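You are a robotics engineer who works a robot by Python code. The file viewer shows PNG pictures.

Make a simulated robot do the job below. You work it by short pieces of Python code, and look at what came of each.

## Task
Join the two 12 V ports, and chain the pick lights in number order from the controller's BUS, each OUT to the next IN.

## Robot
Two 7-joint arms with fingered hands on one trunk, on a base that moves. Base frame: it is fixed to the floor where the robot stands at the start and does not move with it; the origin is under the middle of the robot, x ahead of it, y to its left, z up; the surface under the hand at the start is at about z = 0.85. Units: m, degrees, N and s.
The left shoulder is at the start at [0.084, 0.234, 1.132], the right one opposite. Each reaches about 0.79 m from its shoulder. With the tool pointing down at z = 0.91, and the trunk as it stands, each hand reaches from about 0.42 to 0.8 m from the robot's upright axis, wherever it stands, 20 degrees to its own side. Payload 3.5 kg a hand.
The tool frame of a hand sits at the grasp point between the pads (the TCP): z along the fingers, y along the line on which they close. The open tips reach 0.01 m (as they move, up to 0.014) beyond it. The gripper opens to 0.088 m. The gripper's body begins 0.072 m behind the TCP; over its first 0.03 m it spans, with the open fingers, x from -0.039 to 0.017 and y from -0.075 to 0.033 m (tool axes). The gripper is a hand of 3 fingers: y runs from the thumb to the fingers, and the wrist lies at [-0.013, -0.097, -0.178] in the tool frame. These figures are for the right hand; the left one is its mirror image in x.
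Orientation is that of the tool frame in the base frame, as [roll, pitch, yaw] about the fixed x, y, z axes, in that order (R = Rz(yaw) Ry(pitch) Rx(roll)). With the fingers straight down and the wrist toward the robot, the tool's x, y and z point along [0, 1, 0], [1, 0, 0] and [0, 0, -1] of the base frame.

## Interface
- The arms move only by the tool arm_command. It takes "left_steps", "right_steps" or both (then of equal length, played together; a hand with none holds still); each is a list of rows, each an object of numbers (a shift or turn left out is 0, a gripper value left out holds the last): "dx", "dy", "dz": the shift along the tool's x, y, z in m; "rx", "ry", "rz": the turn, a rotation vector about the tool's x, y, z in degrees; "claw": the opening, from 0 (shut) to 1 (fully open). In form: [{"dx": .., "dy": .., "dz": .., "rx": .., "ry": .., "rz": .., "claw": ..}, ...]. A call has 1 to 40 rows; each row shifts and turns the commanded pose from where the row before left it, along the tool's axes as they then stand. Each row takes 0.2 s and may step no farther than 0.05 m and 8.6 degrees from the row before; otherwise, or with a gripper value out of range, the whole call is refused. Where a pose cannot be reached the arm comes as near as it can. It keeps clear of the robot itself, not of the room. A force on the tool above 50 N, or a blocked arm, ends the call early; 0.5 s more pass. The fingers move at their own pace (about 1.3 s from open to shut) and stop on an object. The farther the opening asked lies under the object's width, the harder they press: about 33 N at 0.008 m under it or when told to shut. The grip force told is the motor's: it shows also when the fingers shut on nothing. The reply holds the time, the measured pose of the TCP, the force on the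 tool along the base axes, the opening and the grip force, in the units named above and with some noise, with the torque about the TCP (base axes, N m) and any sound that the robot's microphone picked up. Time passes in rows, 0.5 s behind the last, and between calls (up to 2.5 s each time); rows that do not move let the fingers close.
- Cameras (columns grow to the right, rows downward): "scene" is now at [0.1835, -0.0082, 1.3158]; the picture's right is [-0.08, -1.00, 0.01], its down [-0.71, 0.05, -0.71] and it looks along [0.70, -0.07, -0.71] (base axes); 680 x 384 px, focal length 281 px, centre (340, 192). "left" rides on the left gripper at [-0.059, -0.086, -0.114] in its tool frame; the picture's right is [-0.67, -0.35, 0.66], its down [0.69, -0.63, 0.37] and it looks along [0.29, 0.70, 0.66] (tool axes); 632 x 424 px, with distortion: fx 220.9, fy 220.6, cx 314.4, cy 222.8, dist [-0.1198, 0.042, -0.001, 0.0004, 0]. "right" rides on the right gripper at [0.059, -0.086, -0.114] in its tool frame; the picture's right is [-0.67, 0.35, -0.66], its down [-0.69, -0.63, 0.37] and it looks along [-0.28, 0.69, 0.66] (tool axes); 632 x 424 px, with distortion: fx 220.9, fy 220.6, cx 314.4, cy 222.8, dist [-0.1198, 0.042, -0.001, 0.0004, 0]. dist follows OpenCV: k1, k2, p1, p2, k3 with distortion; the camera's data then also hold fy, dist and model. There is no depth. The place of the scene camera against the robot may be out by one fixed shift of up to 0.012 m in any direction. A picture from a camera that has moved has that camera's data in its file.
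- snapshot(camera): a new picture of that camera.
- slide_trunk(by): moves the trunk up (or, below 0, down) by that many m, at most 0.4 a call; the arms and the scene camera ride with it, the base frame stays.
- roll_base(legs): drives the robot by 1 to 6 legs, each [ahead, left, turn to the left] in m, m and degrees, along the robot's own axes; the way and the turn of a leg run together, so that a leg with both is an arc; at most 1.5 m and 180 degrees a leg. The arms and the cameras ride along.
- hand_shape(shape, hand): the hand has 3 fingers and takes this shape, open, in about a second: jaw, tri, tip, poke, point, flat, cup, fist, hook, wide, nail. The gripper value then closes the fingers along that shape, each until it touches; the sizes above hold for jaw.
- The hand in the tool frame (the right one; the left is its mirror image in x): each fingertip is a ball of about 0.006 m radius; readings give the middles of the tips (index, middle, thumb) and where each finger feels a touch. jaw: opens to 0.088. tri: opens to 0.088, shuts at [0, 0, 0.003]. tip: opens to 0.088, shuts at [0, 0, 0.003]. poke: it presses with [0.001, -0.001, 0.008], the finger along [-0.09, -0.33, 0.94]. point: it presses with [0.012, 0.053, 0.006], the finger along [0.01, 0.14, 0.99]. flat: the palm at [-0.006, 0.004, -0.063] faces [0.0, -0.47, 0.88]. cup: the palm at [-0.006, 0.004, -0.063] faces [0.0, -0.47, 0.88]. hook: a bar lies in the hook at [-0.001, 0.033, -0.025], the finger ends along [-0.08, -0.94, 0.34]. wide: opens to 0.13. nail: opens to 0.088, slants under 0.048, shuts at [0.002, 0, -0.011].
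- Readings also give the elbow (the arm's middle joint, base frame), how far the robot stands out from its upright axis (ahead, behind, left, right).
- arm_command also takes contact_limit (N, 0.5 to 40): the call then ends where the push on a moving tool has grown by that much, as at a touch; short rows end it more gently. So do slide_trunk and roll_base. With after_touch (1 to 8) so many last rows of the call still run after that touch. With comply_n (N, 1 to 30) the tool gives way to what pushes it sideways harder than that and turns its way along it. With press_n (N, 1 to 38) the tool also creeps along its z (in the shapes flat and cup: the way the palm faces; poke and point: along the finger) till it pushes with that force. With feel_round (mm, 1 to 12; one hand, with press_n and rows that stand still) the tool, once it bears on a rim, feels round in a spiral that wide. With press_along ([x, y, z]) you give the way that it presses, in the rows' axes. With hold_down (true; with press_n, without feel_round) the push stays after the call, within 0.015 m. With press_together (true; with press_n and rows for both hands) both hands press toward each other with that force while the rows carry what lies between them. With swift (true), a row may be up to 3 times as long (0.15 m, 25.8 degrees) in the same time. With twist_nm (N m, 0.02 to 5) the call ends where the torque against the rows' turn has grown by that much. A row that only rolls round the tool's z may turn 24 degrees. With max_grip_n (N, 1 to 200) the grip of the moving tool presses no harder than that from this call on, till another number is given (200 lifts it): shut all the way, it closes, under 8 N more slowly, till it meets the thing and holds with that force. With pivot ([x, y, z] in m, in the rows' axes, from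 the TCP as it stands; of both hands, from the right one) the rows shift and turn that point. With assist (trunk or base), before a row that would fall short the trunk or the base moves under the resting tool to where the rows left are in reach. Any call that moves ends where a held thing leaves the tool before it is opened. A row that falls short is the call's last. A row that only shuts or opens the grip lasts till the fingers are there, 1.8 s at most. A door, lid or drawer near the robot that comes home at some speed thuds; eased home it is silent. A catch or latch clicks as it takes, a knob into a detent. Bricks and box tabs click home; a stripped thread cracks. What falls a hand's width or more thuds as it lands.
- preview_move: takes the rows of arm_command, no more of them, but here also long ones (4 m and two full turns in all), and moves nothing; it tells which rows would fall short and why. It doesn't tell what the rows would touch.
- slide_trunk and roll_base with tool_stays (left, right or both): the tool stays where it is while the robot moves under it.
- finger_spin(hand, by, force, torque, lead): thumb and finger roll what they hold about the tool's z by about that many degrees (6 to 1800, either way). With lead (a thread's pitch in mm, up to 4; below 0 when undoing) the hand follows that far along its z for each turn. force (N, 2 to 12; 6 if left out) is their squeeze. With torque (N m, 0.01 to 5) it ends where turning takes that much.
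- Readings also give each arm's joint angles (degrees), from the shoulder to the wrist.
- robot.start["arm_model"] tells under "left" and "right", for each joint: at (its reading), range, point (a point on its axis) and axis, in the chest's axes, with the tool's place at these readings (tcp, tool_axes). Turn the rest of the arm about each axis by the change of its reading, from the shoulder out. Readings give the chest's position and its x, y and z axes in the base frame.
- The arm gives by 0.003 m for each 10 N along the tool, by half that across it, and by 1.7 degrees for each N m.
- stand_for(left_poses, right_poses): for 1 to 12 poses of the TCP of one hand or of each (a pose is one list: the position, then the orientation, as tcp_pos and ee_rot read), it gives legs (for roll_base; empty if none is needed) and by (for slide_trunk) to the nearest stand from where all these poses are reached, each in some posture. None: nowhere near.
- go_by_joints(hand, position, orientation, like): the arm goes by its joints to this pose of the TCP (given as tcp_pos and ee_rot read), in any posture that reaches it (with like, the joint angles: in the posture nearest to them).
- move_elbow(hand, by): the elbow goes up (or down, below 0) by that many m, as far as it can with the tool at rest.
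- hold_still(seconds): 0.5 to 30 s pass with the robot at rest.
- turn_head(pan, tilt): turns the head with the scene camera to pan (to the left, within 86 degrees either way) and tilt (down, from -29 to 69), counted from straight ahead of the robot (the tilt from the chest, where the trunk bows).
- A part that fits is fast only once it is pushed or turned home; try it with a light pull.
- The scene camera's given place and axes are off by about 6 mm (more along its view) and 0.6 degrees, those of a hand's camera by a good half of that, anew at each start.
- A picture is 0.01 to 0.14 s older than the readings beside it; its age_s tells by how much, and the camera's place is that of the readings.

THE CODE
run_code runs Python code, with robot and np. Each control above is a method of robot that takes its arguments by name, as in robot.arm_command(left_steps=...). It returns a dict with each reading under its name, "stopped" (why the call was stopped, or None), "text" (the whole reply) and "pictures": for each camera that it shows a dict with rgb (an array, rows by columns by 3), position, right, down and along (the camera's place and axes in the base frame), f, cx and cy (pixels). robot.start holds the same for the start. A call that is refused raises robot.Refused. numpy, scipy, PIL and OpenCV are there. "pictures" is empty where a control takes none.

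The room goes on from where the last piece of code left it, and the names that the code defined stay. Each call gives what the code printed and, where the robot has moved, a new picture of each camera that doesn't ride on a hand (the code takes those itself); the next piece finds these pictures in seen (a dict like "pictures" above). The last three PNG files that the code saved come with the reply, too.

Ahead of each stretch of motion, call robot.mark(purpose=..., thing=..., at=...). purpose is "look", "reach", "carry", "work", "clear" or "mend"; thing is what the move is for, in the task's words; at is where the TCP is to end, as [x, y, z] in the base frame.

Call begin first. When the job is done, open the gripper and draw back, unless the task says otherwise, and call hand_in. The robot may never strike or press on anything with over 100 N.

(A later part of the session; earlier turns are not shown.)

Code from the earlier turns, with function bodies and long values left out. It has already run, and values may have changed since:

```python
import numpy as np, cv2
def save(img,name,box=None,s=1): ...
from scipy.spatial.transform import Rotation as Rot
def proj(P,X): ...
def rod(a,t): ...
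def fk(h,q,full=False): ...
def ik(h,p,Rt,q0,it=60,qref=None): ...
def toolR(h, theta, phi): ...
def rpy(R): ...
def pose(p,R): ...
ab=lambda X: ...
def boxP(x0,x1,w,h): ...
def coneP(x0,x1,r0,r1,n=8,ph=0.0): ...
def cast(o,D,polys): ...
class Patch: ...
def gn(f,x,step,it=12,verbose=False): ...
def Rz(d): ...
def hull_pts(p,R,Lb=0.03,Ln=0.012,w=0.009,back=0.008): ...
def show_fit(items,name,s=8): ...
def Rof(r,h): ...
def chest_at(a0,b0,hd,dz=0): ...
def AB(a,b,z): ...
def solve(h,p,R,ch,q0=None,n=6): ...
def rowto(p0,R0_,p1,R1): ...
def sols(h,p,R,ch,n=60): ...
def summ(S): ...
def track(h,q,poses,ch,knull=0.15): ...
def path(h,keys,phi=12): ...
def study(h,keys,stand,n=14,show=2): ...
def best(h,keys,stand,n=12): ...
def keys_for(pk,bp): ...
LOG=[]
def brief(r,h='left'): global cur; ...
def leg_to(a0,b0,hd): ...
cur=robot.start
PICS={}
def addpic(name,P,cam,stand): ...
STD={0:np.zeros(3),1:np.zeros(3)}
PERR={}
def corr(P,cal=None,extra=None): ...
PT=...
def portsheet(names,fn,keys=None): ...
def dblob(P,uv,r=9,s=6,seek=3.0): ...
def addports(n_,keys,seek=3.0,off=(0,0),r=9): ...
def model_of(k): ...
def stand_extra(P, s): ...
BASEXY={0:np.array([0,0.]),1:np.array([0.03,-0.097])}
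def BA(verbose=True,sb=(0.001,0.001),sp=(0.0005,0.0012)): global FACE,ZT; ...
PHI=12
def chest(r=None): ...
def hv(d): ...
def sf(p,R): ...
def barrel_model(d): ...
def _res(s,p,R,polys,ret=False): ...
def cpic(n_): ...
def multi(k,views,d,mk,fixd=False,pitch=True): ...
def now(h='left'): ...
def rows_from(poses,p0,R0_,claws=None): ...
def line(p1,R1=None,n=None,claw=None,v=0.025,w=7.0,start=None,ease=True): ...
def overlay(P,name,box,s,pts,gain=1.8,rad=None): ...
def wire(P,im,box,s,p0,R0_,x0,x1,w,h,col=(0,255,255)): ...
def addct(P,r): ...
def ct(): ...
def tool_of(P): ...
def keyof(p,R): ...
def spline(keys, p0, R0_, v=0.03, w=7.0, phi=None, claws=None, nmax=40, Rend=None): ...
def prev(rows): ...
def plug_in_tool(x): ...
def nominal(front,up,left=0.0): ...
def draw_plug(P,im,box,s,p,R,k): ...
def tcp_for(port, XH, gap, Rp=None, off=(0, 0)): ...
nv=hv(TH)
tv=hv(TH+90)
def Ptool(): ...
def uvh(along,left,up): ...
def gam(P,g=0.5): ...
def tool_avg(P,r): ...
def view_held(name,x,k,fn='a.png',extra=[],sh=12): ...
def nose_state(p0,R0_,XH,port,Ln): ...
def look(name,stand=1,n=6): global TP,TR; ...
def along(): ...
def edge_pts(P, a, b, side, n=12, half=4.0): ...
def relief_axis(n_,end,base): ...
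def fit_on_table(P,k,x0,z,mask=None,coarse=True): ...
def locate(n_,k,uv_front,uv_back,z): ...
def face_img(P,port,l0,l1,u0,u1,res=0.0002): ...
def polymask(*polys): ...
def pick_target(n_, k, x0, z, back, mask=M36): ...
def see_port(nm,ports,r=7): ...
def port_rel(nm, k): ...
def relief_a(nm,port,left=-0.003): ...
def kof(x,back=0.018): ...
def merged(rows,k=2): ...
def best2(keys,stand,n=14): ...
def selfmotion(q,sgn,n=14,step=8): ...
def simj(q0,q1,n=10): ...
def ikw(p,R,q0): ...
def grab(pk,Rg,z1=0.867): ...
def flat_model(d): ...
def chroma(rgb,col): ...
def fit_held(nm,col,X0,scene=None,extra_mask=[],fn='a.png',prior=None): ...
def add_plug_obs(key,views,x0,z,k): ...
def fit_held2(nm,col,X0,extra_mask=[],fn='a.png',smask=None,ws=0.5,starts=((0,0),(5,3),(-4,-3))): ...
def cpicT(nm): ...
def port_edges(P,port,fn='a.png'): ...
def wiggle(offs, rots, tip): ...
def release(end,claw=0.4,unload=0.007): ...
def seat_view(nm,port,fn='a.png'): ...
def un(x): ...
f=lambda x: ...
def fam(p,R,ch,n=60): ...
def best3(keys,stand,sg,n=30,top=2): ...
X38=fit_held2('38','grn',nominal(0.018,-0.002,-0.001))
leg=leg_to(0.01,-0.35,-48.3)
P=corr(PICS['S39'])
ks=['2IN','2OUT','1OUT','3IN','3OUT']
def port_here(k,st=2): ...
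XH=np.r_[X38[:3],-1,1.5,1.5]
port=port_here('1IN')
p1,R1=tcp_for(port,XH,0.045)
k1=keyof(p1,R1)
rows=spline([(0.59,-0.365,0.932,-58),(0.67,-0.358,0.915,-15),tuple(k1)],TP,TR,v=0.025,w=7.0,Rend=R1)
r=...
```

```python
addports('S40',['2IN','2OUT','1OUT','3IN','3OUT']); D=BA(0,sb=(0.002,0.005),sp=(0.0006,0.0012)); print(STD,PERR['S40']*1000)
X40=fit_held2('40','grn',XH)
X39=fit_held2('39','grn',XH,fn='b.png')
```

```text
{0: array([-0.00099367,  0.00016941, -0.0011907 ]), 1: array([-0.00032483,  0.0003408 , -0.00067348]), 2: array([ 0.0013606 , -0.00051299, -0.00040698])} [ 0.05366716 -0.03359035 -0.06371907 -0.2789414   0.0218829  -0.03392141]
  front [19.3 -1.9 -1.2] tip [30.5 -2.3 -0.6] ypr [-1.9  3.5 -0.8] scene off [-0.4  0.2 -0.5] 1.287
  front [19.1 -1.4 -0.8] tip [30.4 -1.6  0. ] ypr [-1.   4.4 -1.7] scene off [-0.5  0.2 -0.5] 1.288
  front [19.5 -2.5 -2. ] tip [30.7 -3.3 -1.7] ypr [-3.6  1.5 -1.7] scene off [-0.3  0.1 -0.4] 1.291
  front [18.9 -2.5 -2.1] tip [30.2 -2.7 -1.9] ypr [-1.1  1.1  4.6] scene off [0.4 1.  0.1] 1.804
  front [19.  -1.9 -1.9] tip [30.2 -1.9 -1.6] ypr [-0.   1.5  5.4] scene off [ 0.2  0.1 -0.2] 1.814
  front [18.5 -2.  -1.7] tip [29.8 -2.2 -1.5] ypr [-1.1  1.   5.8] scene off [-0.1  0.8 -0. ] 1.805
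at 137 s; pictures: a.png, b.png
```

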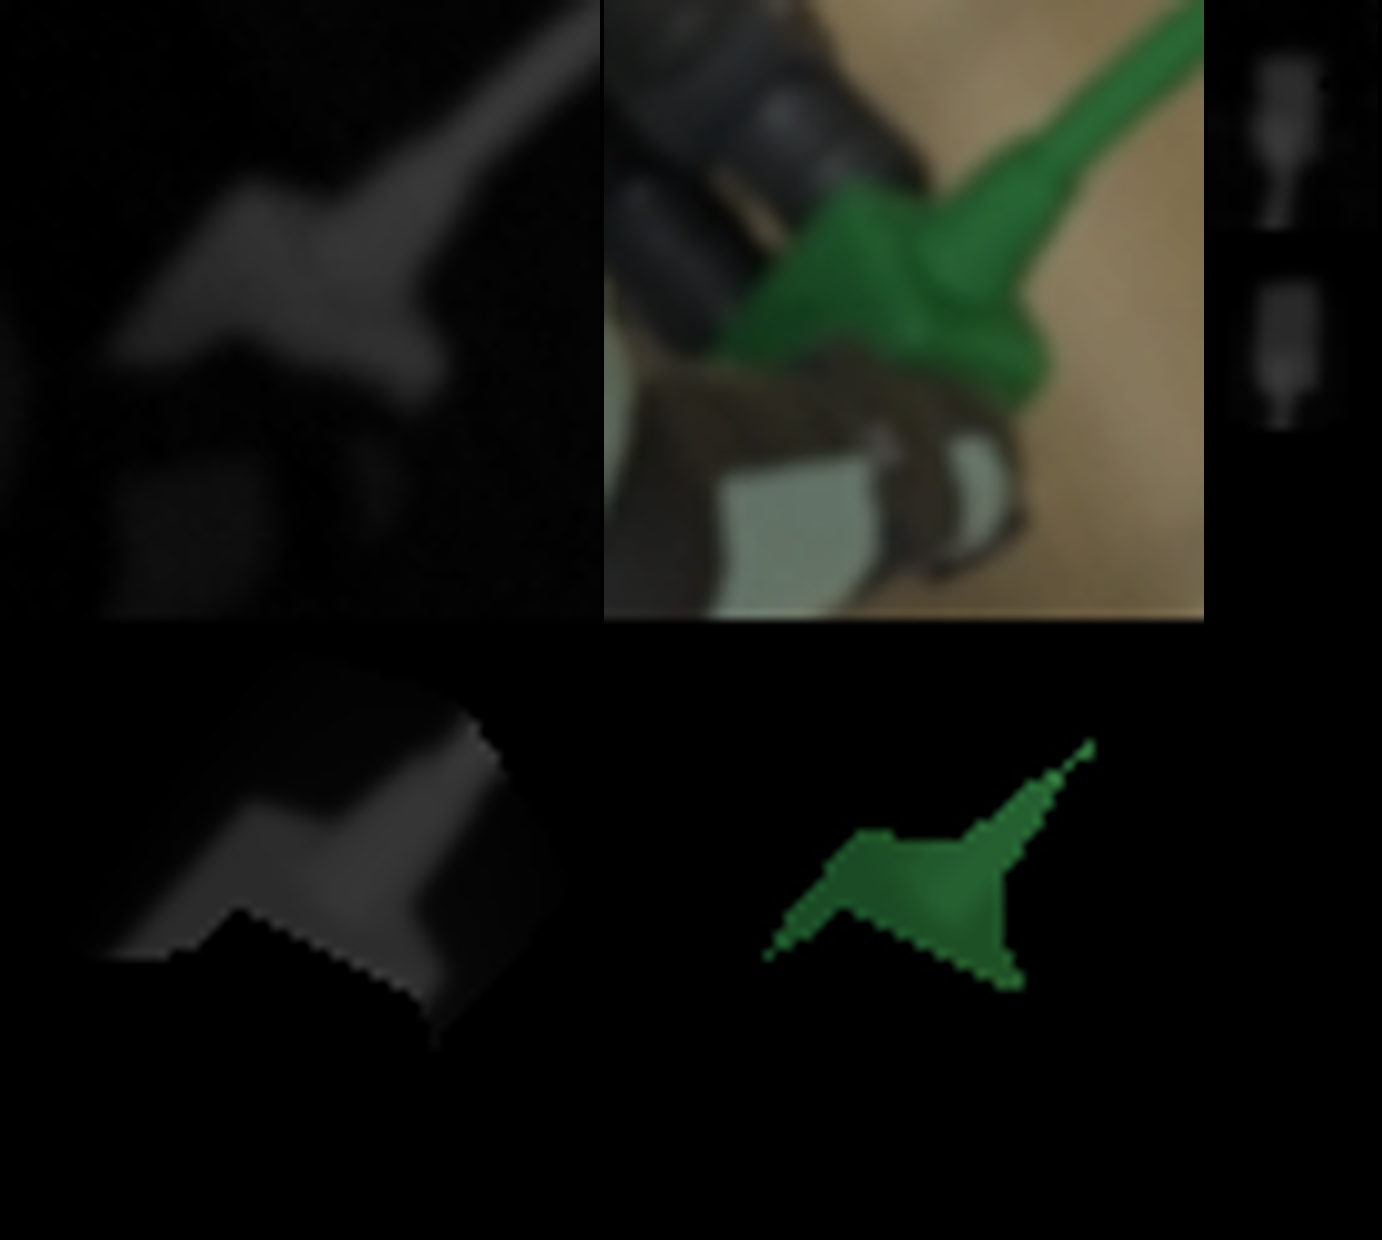

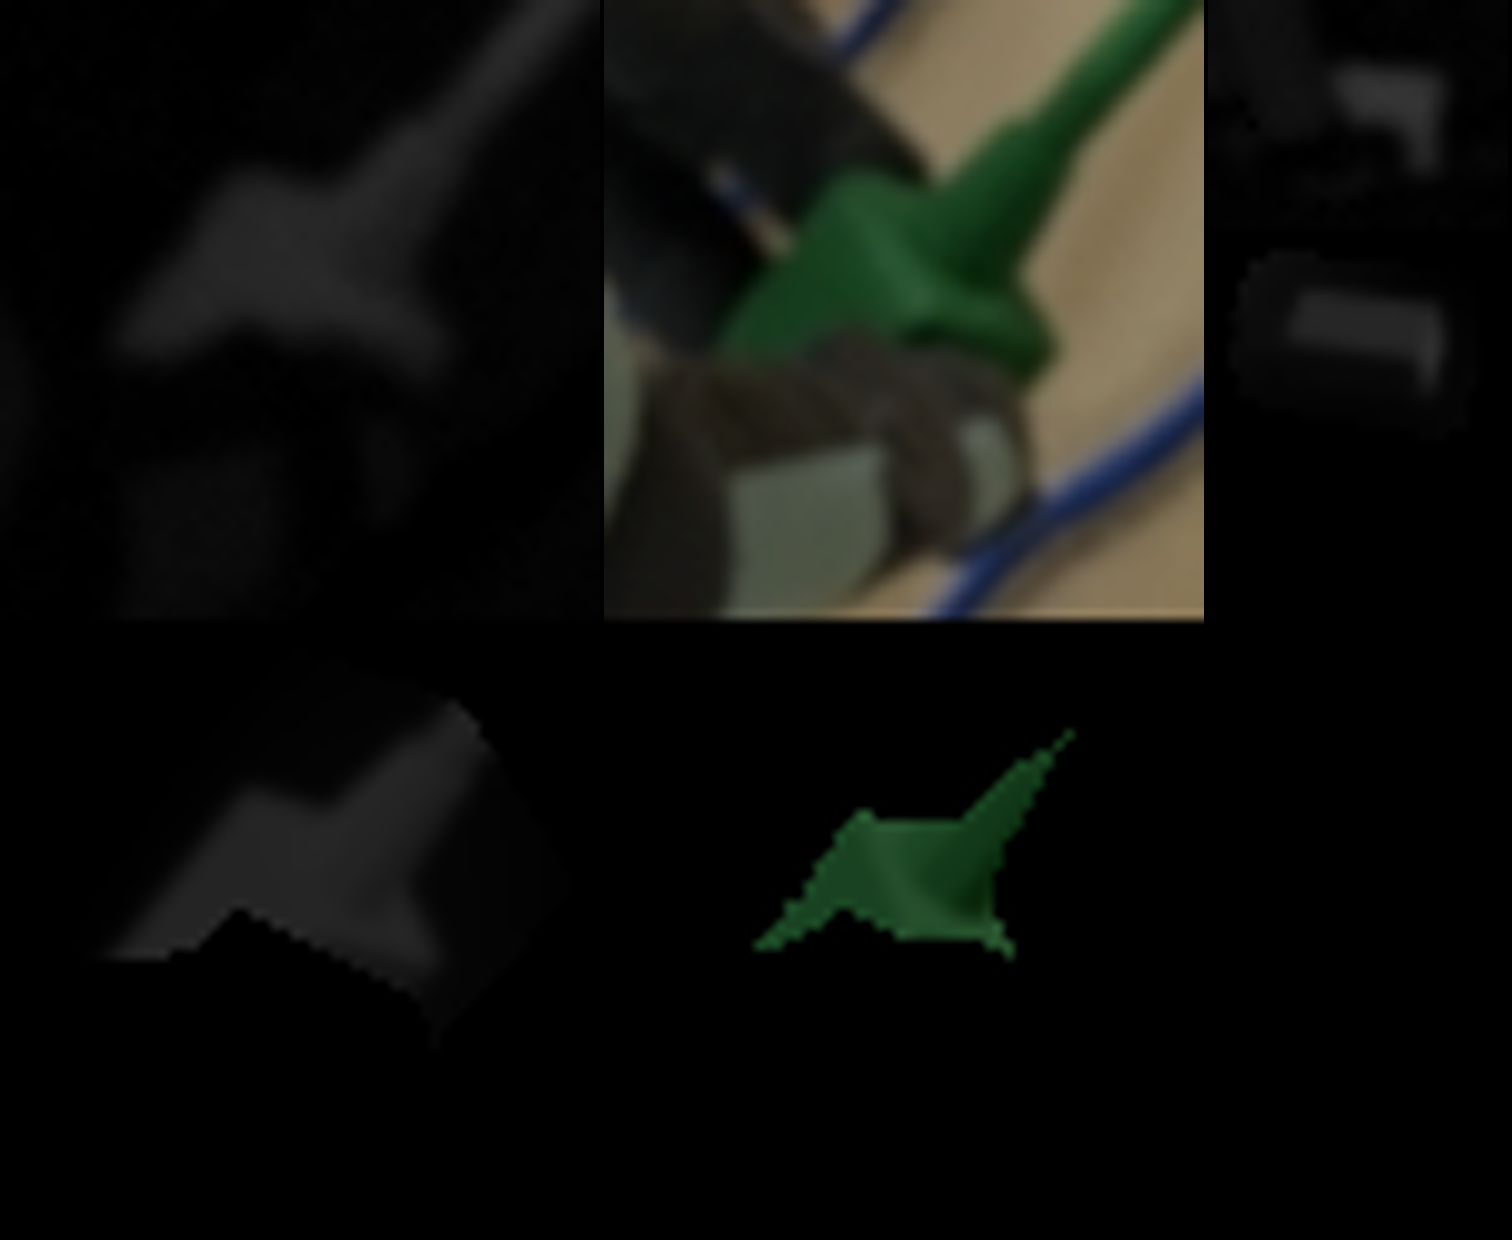

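```python
Rn=toolR('left',0,PHI).T
XH=np.r_[Rn@np.array([0.0191,-0.0019,-0.0015]),-1,2.5,1]
port=port_here('1IN')+0.0002*tv+[0,0,0.0008]
p1,R1=tcp_for(port,XH,0.0165)
r=robot.arm_command(left_steps=line(p1,R1,n=4,start=(TP,TR)),contact_limit=4); brief(r)
look('41',stand=2); print(nose_state(TP,TR,XH,port,0.0122))
addports('S41',['2IN','1OUT','3IN','3OUT']); D=BA(0,sb=(0.002,0.005),sp=(0.0006,0.0012))
port_edges(cpicT('41'),port,'b.png'); view_held('41',XH,'flat',sh=16,extra=[port])
```

```text
{'stopped': None, 'time_s': 138.7, 'left_tcp_pos': [0.8054, -0.1825, 0.9058], 'left_ee_rot': [179.1, -9.6, 13.5], 'left_wrist_force': [0.1, 0.4, -0.1], 'left_ft_torque': [-0.02, -0.04, -0.01], 'left_opening': 0.0116, 'left_finger_force': 32.8, 'left_joint angles': [35.7, 99.2, -42.0, 79.7, -59.7, 53.4, 97.6], 'left_elbow': [0.5012, 0.0165, 1.1536]}
   left_touch : [[-0.0051, 0.0087, 0.0034], [0.0096, 0.0094, 0.0029], [0.0005, -0.0067, 0.0018]]
   left joints allow a turn about the tool's z of : [310.0, -20.0]
tool [ 0.8053 -0.1818  0.9057] [179.06  -9.6   13.49] panel [ 0.7468 -0.3519  0.9057  0.9873]
tip: depth -3.2 left -0.1 up -1.1 mm; yaw -0.2 pitch 0.1
left edge 7.6 right edge -9.2 top 2.7 bottom -4.1
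at 139 s; pictures: scene, b.png, a.png
```

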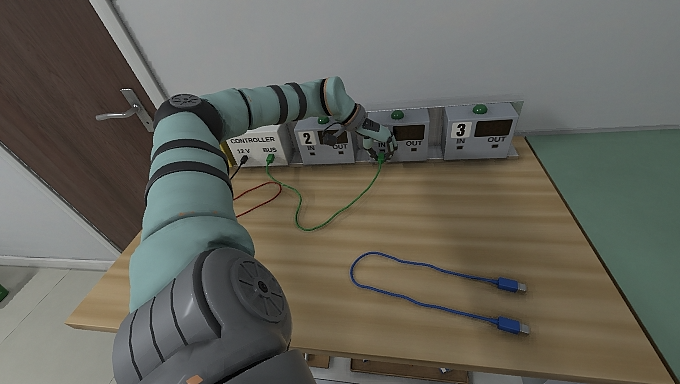

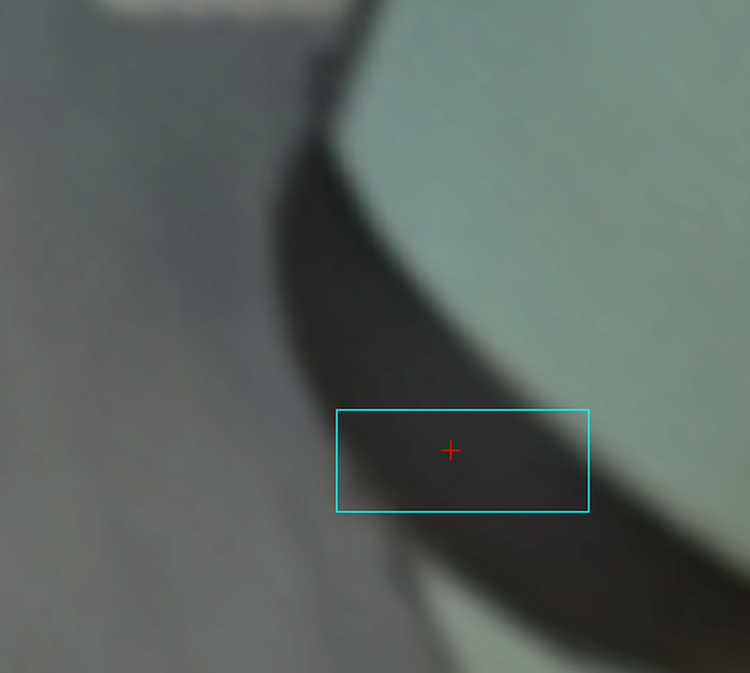

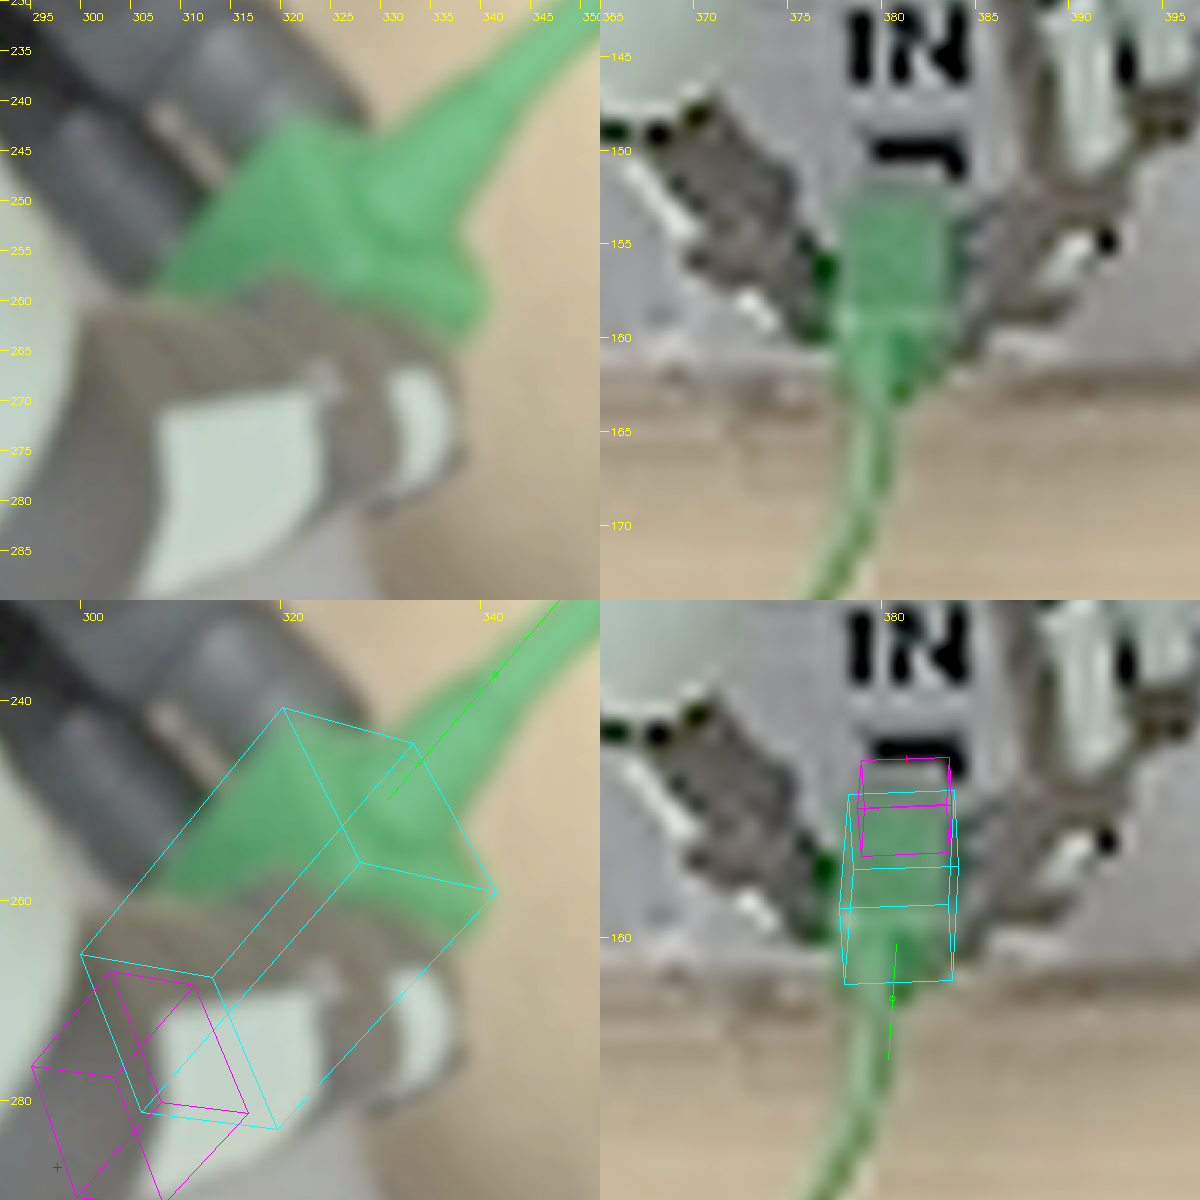

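```python
robot.mark(purpose='work',thing='press green plug into IN of pick light 1',at=[float(v) for v in TP+0.018*nv])
p1=TP+0.004*nv-0.0011*tv+[0,0,0.0004]
r=robot.arm_command(left_steps=line(p1,TR,n=1,start=(TP,TR))); brief(r)
r=robot.arm_command(left_steps=[{}]*10,press_n=25,press_along=along()); brief(r); print(r['text'][:600])
look('42',stand=2); print(nose_state(TP,TR,XH,port,0.0122)); view_held('42',XH,'flat',sh=16,extra=[port])
```

```text
{'stopped': None, 'time_s': 139.3, 'left_tcp_pos': [0.8088, -0.1817, 0.9069], 'left_ee_rot': [179.1, -9.6, 13.4], 'left_wrist_force': [0.1, 0.1, -1.1], 'left_ft_torque': [0.0, -0.01, 0.02], 'left_opening': 0.0116, 'left_finger_force': 33.0, 'left_joint angles': [36.8, 98.3, -42.2, 78.3, -60.9, 54.7, 97.3], 'left_elbow': [0.5055, 0.0156, 1.1495]}
   left_touch : [[-0.0048, 0.0087, 0.0025], [0.0089, 0.0086, 0.0021], [-0.0023, -0.0072, 0.0018]]
   left joints allow a turn about the tool's z of : [310.0, -20.0]
{'stopped': None, 'time_s': 141.6, 'left_tcp_pos': [0.8215, -0.185, 0.9084], 'left_ee_rot': [178.9, -9.5, 13.2], 'left_wrist_force': [-10.3, -13.5, 0.5], 'left_ft_torque': [-0.05, 0.01, -0.1], 'left_opening': 0.0119, 'left_finger_force': 32.7, 'left_joint angles': [40.7, 94.5, -42.9, 72.2, -64.2, 59.6, 94.7], 'left_elbow': [0.515, 0.0061, 1.1388]}
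   left_mean force : [-10.98, -7.89, 0.53]
   left_touch : [[-0.0055, 0.0155, 0.0049], [0.0099, 0.0095, 0.0011], [-0.0092, -0.0005, 0.0001]]
   right_mean force : [0.03, 0.15, -0.26]
   left joints allow a turn about the tool's z of : [60.0, -20.0]
time_s: 141.6
left_tcp_pos: [0.8215, -0.185, 0.9084]
left_ee_rot: [178.9, -9.5, 13.2]
left_wrist_force: [-10.3, -13.5, 0.5]
left_mean force: [-10.98, -7.89, 0.53]
left_ft_torque: [-0.05, 0.01, -0.1]
left_opening: 0.0119
left_finger_force: 32.7
left_shape: jaw
left_fingertips: [[-0.0036, 0.0189, 0.0035], [0.0113, 0.0124, 0.0022], [-0.0106, -0.0036, -0.0004]]
left_touch: [[-0.0055, 0.0155, 0.0049], [0.0099, 0.0095, 0.0011], [-0.0092, -0.0005, 0.0001]]
left_joint angles: [40.7, 94.5, -42.9, 72.2, -64.2, 59.6, 94.7]
left_elbow: [0.515, 0.0061, 1.1388]
right_tcp_pos: [0.3757, -0.7487, 1.163]
right_
tool [ 0.8221 -0.1846  0.9084] [178.9   -9.46  13.18] panel [ 0.7626 -0.3583  0.9084  0.6737]
tip: depth 12.6 left -6.6 up 1.6 mm; yaw -0.5 pitch -0.0
at 142 s; pictures: scene, a.png
```

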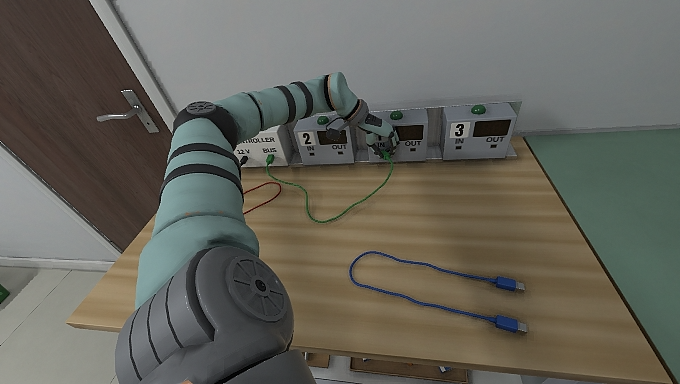

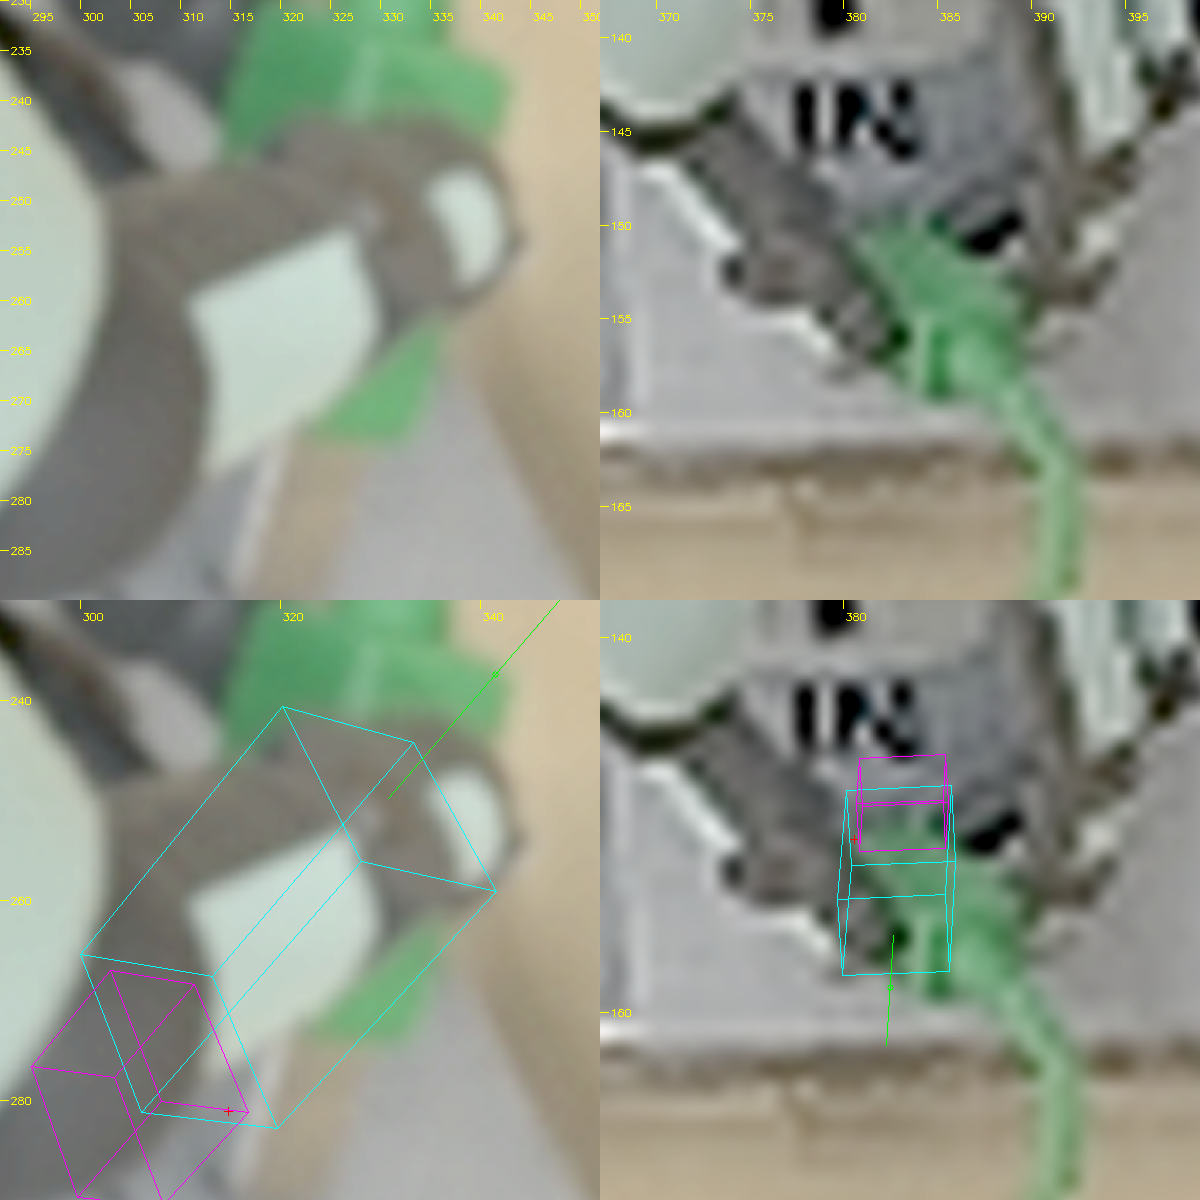

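```python
robot.mark(purpose='mend',thing='green plug that swivelled at IN of pick light 1',at=[float(v) for v in TP-0.018*nv])
r=robot.arm_command(left_steps=line(TP-0.019*nv,TR,n=4,start=(TP,TR),ease=False)); brief(r); print(r['left_fingertips'])
look('43',stand=2); print(nose_state(TP,TR,XH,port,0.0122)); view_held('43',XH,'flat',sh=16,extra=[port])
```

```text
{'stopped': None, 'time_s': 142.8, 'left_tcp_pos': [0.8086, -0.1822, 0.9064], 'left_ee_rot': [179.0, -9.6, 13.8], 'left_wrist_force': [-0.1, 0.4, 0.8], 'left_ft_torque': [-0.01, -0.02, -0.01], 'left_opening': 0.0121, 'left_finger_force': 32.6, 'left_joint angles': [36.5, 98.3, -42.1, 78.3, -60.7, 54.5, 97.5], 'left_elbow': [0.5038, 0.0149, 1.1519]}
   left_touch : [[-0.0053, 0.0143, 0.0028], [0.0091, 0.0079, 0.0012], [-0.0059, -0.0034, 0.0011]]
   left joints allow a turn about the tool's z of : [310.0, -20.0]
[[-0.0035, 0.0168, 0.004], [0.0096, 0.0116, 0.0023], [-0.0079, -0.0048, 0.0001]]
tool [ 0.8087 -0.1817  0.9066] [178.97  -9.64  13.79] panel [ 0.7502 -0.3525  0.9066  1.2826]
tip: depth 0.3 left -0.6 up -0.1 mm; yaw 0.1 pitch 0.2
at 144 s; pictures: scene, a.png
```

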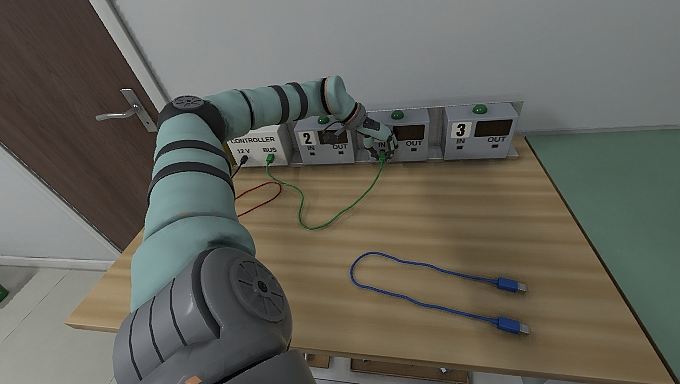

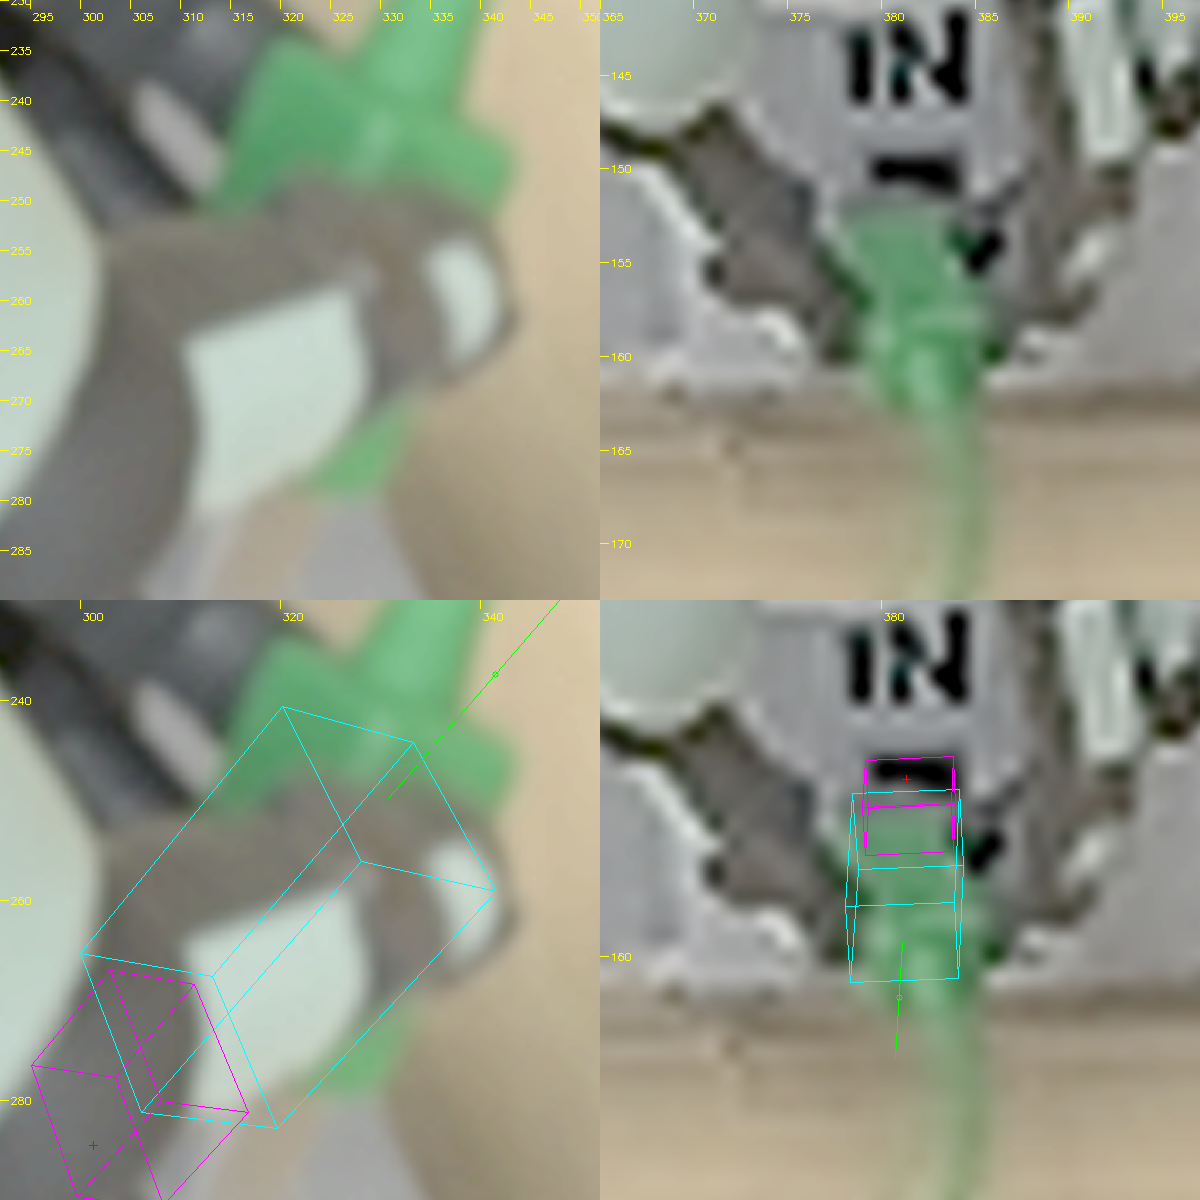

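```python
r=robot.hold_still(seconds=0.5); brief(r); print(r['left_fingertips'])
look('44',stand=2); view_held('44',XH,'flat',sh=16,extra=[port])
for l in LOG[-22:]: print(l['time_s'],keyof(np.array(l['left_tcp_pos']),Rot.from_euler('xyz',l['left_ee_rot'],degrees=True).as_matrix()).round(4),l['left_wrist_force'],l['left_opening'],l['left_finger_force'],l['left_fingertips'],'snap' in l['text'])
```

```text
{'stopped': None, 'time_s': 144.7, 'left_tcp_pos': [0.8088, -0.1822, 0.9061], 'left_ee_rot': [179.0, -9.6, 13.8], 'left_wrist_force': [-0.4, -0.2, -0.3], 'left_ft_torque': [-0.03, -0.03, -0.01], 'left_opening': 0.0129, 'left_finger_force': 32.8, 'left_joint angles': [36.6, 98.3, -42.1, 78.3, -60.7, 54.6, 97.4], 'left_elbow': [0.5038, 0.0149, 1.1519]}
   left_mean force : [-0.1, -0.28, -0.47]
   left_touch : [[-0.0045, 0.0098, 0.0029], [0.0088, 0.0119, 0.0028], [-0.0003, -0.0048, 0.0013]]
   right_mean force : [0.27, -0.19, -0.09]
[[-0.006, 0.0122, 0.0023], [0.0083, 0.0147, 0.0029], [0.002, -0.0092, 0.0013]]
tool [ 0.8088 -0.1817  0.9064] [178.97  -9.64  13.79] panel [ 0.7503 -0.3526  0.9064  1.2791]
83.8 [   0.4007   -0.1777    0.8925 -157.5065] [0.5, -0.5, -0.5] 0.0351 0.1 [[-0.005, 0.0237, 0.0027], [0.0096, 0.0231, 0.0032], [0.0004, -0.0241, 0.0021]] False
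88.0 [   0.4003   -0.1761    0.861  -157.9065] [-1.2, 0.6, 0.8] 0.0151 25.4 [[-0.0067, 0.013, 0.0031], [0.0091, 0.0139, 0.002], [-0.0017, -0.0102, 0.0013]] False
91.2 [  0.5135  -0.2911   0.9448 -91.8065] [-0.2, 0.1, -0.8] 0.0117 32.7 [[-0.0051, 0.0127, 0.003], [0.0091, 0.0135, 0.0035], [-0.0017, -0.0102, 0.0013]] False
95.3 [ 0.7201 -0.0415  0.9081  3.6935] [-0.1, -0.2, 0.0] 0.0119 32.9 [[-0.0041, 0.0115, 0.0037], [0.0076, 0.0122, 0.0029], [-0.0021, -0.0104, 0.0013]] False
97.0 [ 0.7491 -0.0442  0.9041 -0.8065] [-1.0, 0.4, -0.1] 0.0119 33.2 [[-0.0041, 0.0115, 0.0037], [0.008, 0.0114, 0.0018], [-0.0021, -0.0104, 0.0013]] False
99.2 [ 0.7565 -0.0437  0.9056 -0.9065] [-6.2, -1.4, 1.3] 0.0117 32.5 [[-0.0041, 0.0115, 0.0037], [0.0072, 0.0122, 0.003], [-0.0008, -0.01, 0.0005]] False
101.1 [ 0.7564 -0.0448  0.9079 -0.7065] [-8.8, -0.4, 0.3] 0.0117 32.5 [[-0.0049, 0.0118, 0.0033], [0.0072, 0.0122, 0.003], [-0.0008, -0.0097, 0.0013]] False
105.1 [ 0.7538 -0.0445  0.9044  0.4935] [-4.2, 0.8, -0.3] 0.0116 33.1 [[-0.0049, 0.0118, 0.0033], [0.0075, 0.0127, 0.0027], [-0.0004, -0.0101, 0.0022]] False
107.9 [ 0.7632 -0.0454  0.906   0.3935] [-15.0, -4.7, 1.0] 0.0116 32.4 [[-0.0049, 0.0118, 0.0033], [0.01, 0.012, 0.0033], [-0.0012, -0.0098, 0.0023]] False
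110.3 [ 0.7693 -0.0451  0.9061 -0.1065] [-23.1, -2.9, 1.1] 0.0118 32.9 [[-0.0049, 0.0118, 0.0033], [0.0074, 0.0126, 0.0014], [-0.0046, -0.0096, 0.0016]] True
114.6 [ 0.7135 -0.0518  0.9568 -9.7065] [0.2, -0.3, 0.1] 0.036 0.1 [[-0.0051, 0.0231, 0.0027], [0.009, 0.024, 0.0026], [0.0002, -0.0239, 0.0017]] False
120.7 [   0.3962   -0.1067    0.8928 -169.2065] [-0.1, -0.6, 0.7] 0.036 0.0 [[-0.0051, 0.0231, 0.0027], [0.009, 0.024, 0.0026], [0.0002, -0.0239, 0.0017]] False
124.9 [   0.3947   -0.1068    0.8621 -169.4065] [0.3, 0.1, -0.3] 0.0162 24.9 [[-0.0038, 0.0123, 0.0015], [0.0084, 0.0135, 0.0024], [0.0002, -0.0094, 0.0003]] False
128.5 [   0.5275   -0.1033    0.9345 -100.2065] [-0.5, 1.1, -0.6] 0.0119 32.9 [[-0.005, 0.0117, 0.0038], [0.0094, 0.0132, 0.0029], [-0.0009, -0.0106, 0.001]] False
130.9 [  0.5281  -0.3481   0.9346 -99.7065] [-0.4, -0.1, 1.0] 0.0119 32.9 [[-0.0042, 0.0115, 0.0033], [0.0097, 0.0115, 0.0029], [-0.0022, -0.0104, 0.0013]] False
132.2 [  0.5284  -0.348    0.9344 -99.7065] [-0.2, 0.5, -1.1] 0.0119 33.1 [[-0.0042, 0.0115, 0.0033], [0.0094, 0.0133, 0.0028], [-0.0007, -0.0099, 0.0005]] False
137.0 [ 0.717  -0.3521  0.9067  1.1935] [0.6, -0.1, -1.0] 0.0116 32.5 [[-0.0042, 0.0115, 0.0033], [0.0094, 0.0133, 0.0028], [0.0002, -0.0102, 0.0008]] False
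138.7 [ 0.7468 -0.3526  0.9058  0.9935] [0.1, 0.4, -0.1] 0.0116 32.8 [[-0.0042, 0.0115, 0.0033], [0.0094, 0.0133, 0.0028], [0.0002, -0.0102, 0.0008]] False
139.3 [ 0.7503 -0.3525  0.9069  0.8935] [0.1, 0.1, -1.1] 0.0116 33.0 [[-0.0052, 0.0125, 0.0031], [0.009, 0.0115, 0.0018], [-0.0029, -0.0093, 0.0015]] False
141.6 [ 0.7619 -0.3585  0.9084  0.6935] [-10.3, -13.5, 0.5] 0.0119 32.7 [[-0.0036, 0.0189, 0.0035], [0.0113, 0.0124, 0.0022], [-0.0106, -0.0036, -0.0004]] False
142.8 [ 0.75   -0.353   0.9064  1.2935] [-0.1, 0.4, 0.8] 0.0121 32.6 [[-0.0035, 0.0168, 0.004], [0.0096, 0.0116, 0.0023], [-0.0079, -0.0048, 0.0001]] False
144.7 [ 0.7502 -0.353   0.9061  1.2935] [-0.4, -0.2, -0.3] 0.0129 32.8 [[-0.006, 0.0122, 0.0023], [0.0083, 0.0147, 0.0029], [0.002, -0.0092, 0.0013]] False
at 145 s; pictures: scene, a.png
```

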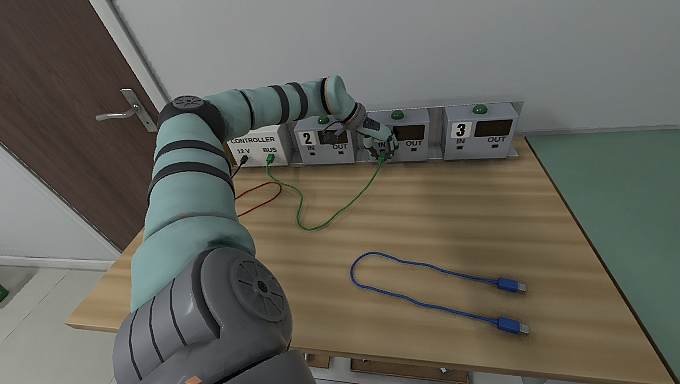

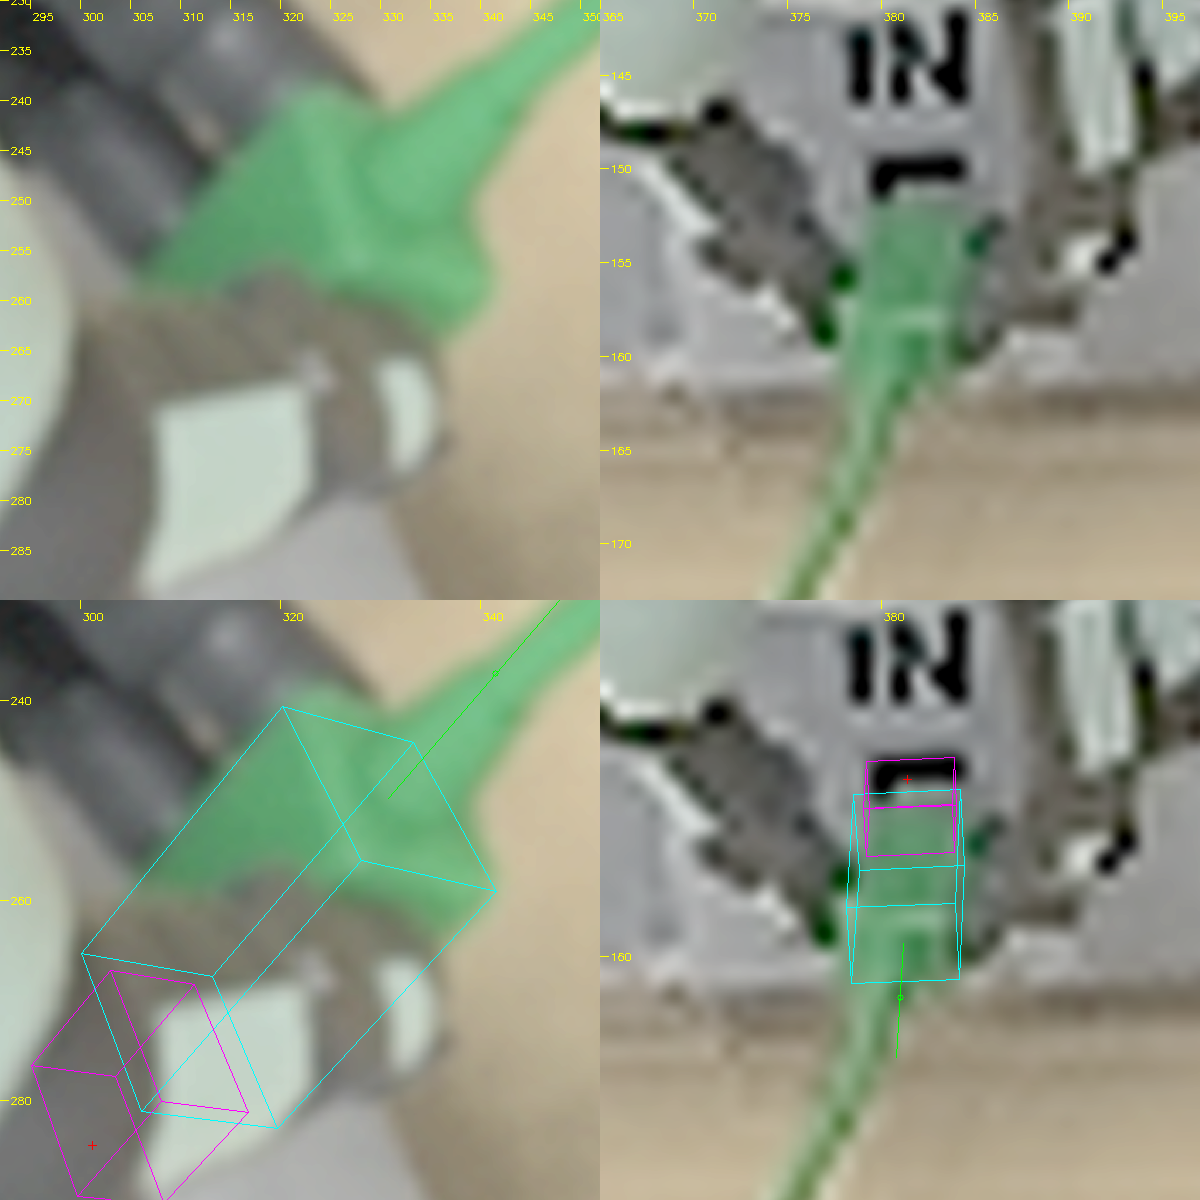

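```python
look('45',stand=2)
addports('S45',['2IN','1OUT','3IN','3OUT']); addports('S44',['2IN','1OUT','3IN','3OUT']); D=BA(0,sb=(0.002,0.005),sp=(0.0006,0.0012))
X0=np.r_[Rn@np.array([0.017,-0.004,-0.002]),-8,0,0]
X45=fit_held2('45','grn',X0,starts=((-8,0),(-4,3),(-11,-3)))
ims=[face_img(gam(cpic(n_),0.6),PT['1IN'],-0.025,0.025,-0.04,0.015,0.0001) for n_ in ('S40','S41','S44','S45')]
for im in ims: cv2.rectangle(im,(250-63,150-44),(250+63,150+44),(0,255,255),1)
save(np.clip(np.hstack(ims)*1.2,0,255).astype(np.uint8),'b.png',s=0.8)
```

```text
tool [ 0.8088 -0.1818  0.9064] [178.97  -9.64  13.79] panel [ 0.7503 -0.3526  0.9064  1.2794]
  front [16.7 -4.2 -2.2] tip [27.8 -6.2 -2.9] ypr [-10.4  -3.4   1. ] scene off [-0.4 -0.7 -0.8] 1.304
  front [16.8 -4.4 -2.5] tip [27.9 -6.4 -3.3] ypr [-10.5  -3.8   0.3] scene off [-0.3 -0.6 -0.7] 1.304
  front [16.7 -4.1 -2.1] tip [27.8 -6.1 -2.8] ypr [-10.4  -3.5   0.9] scene off [-0.4 -0.8 -0.8] 1.3
at 145 s; pictures: a.png, b.png
```

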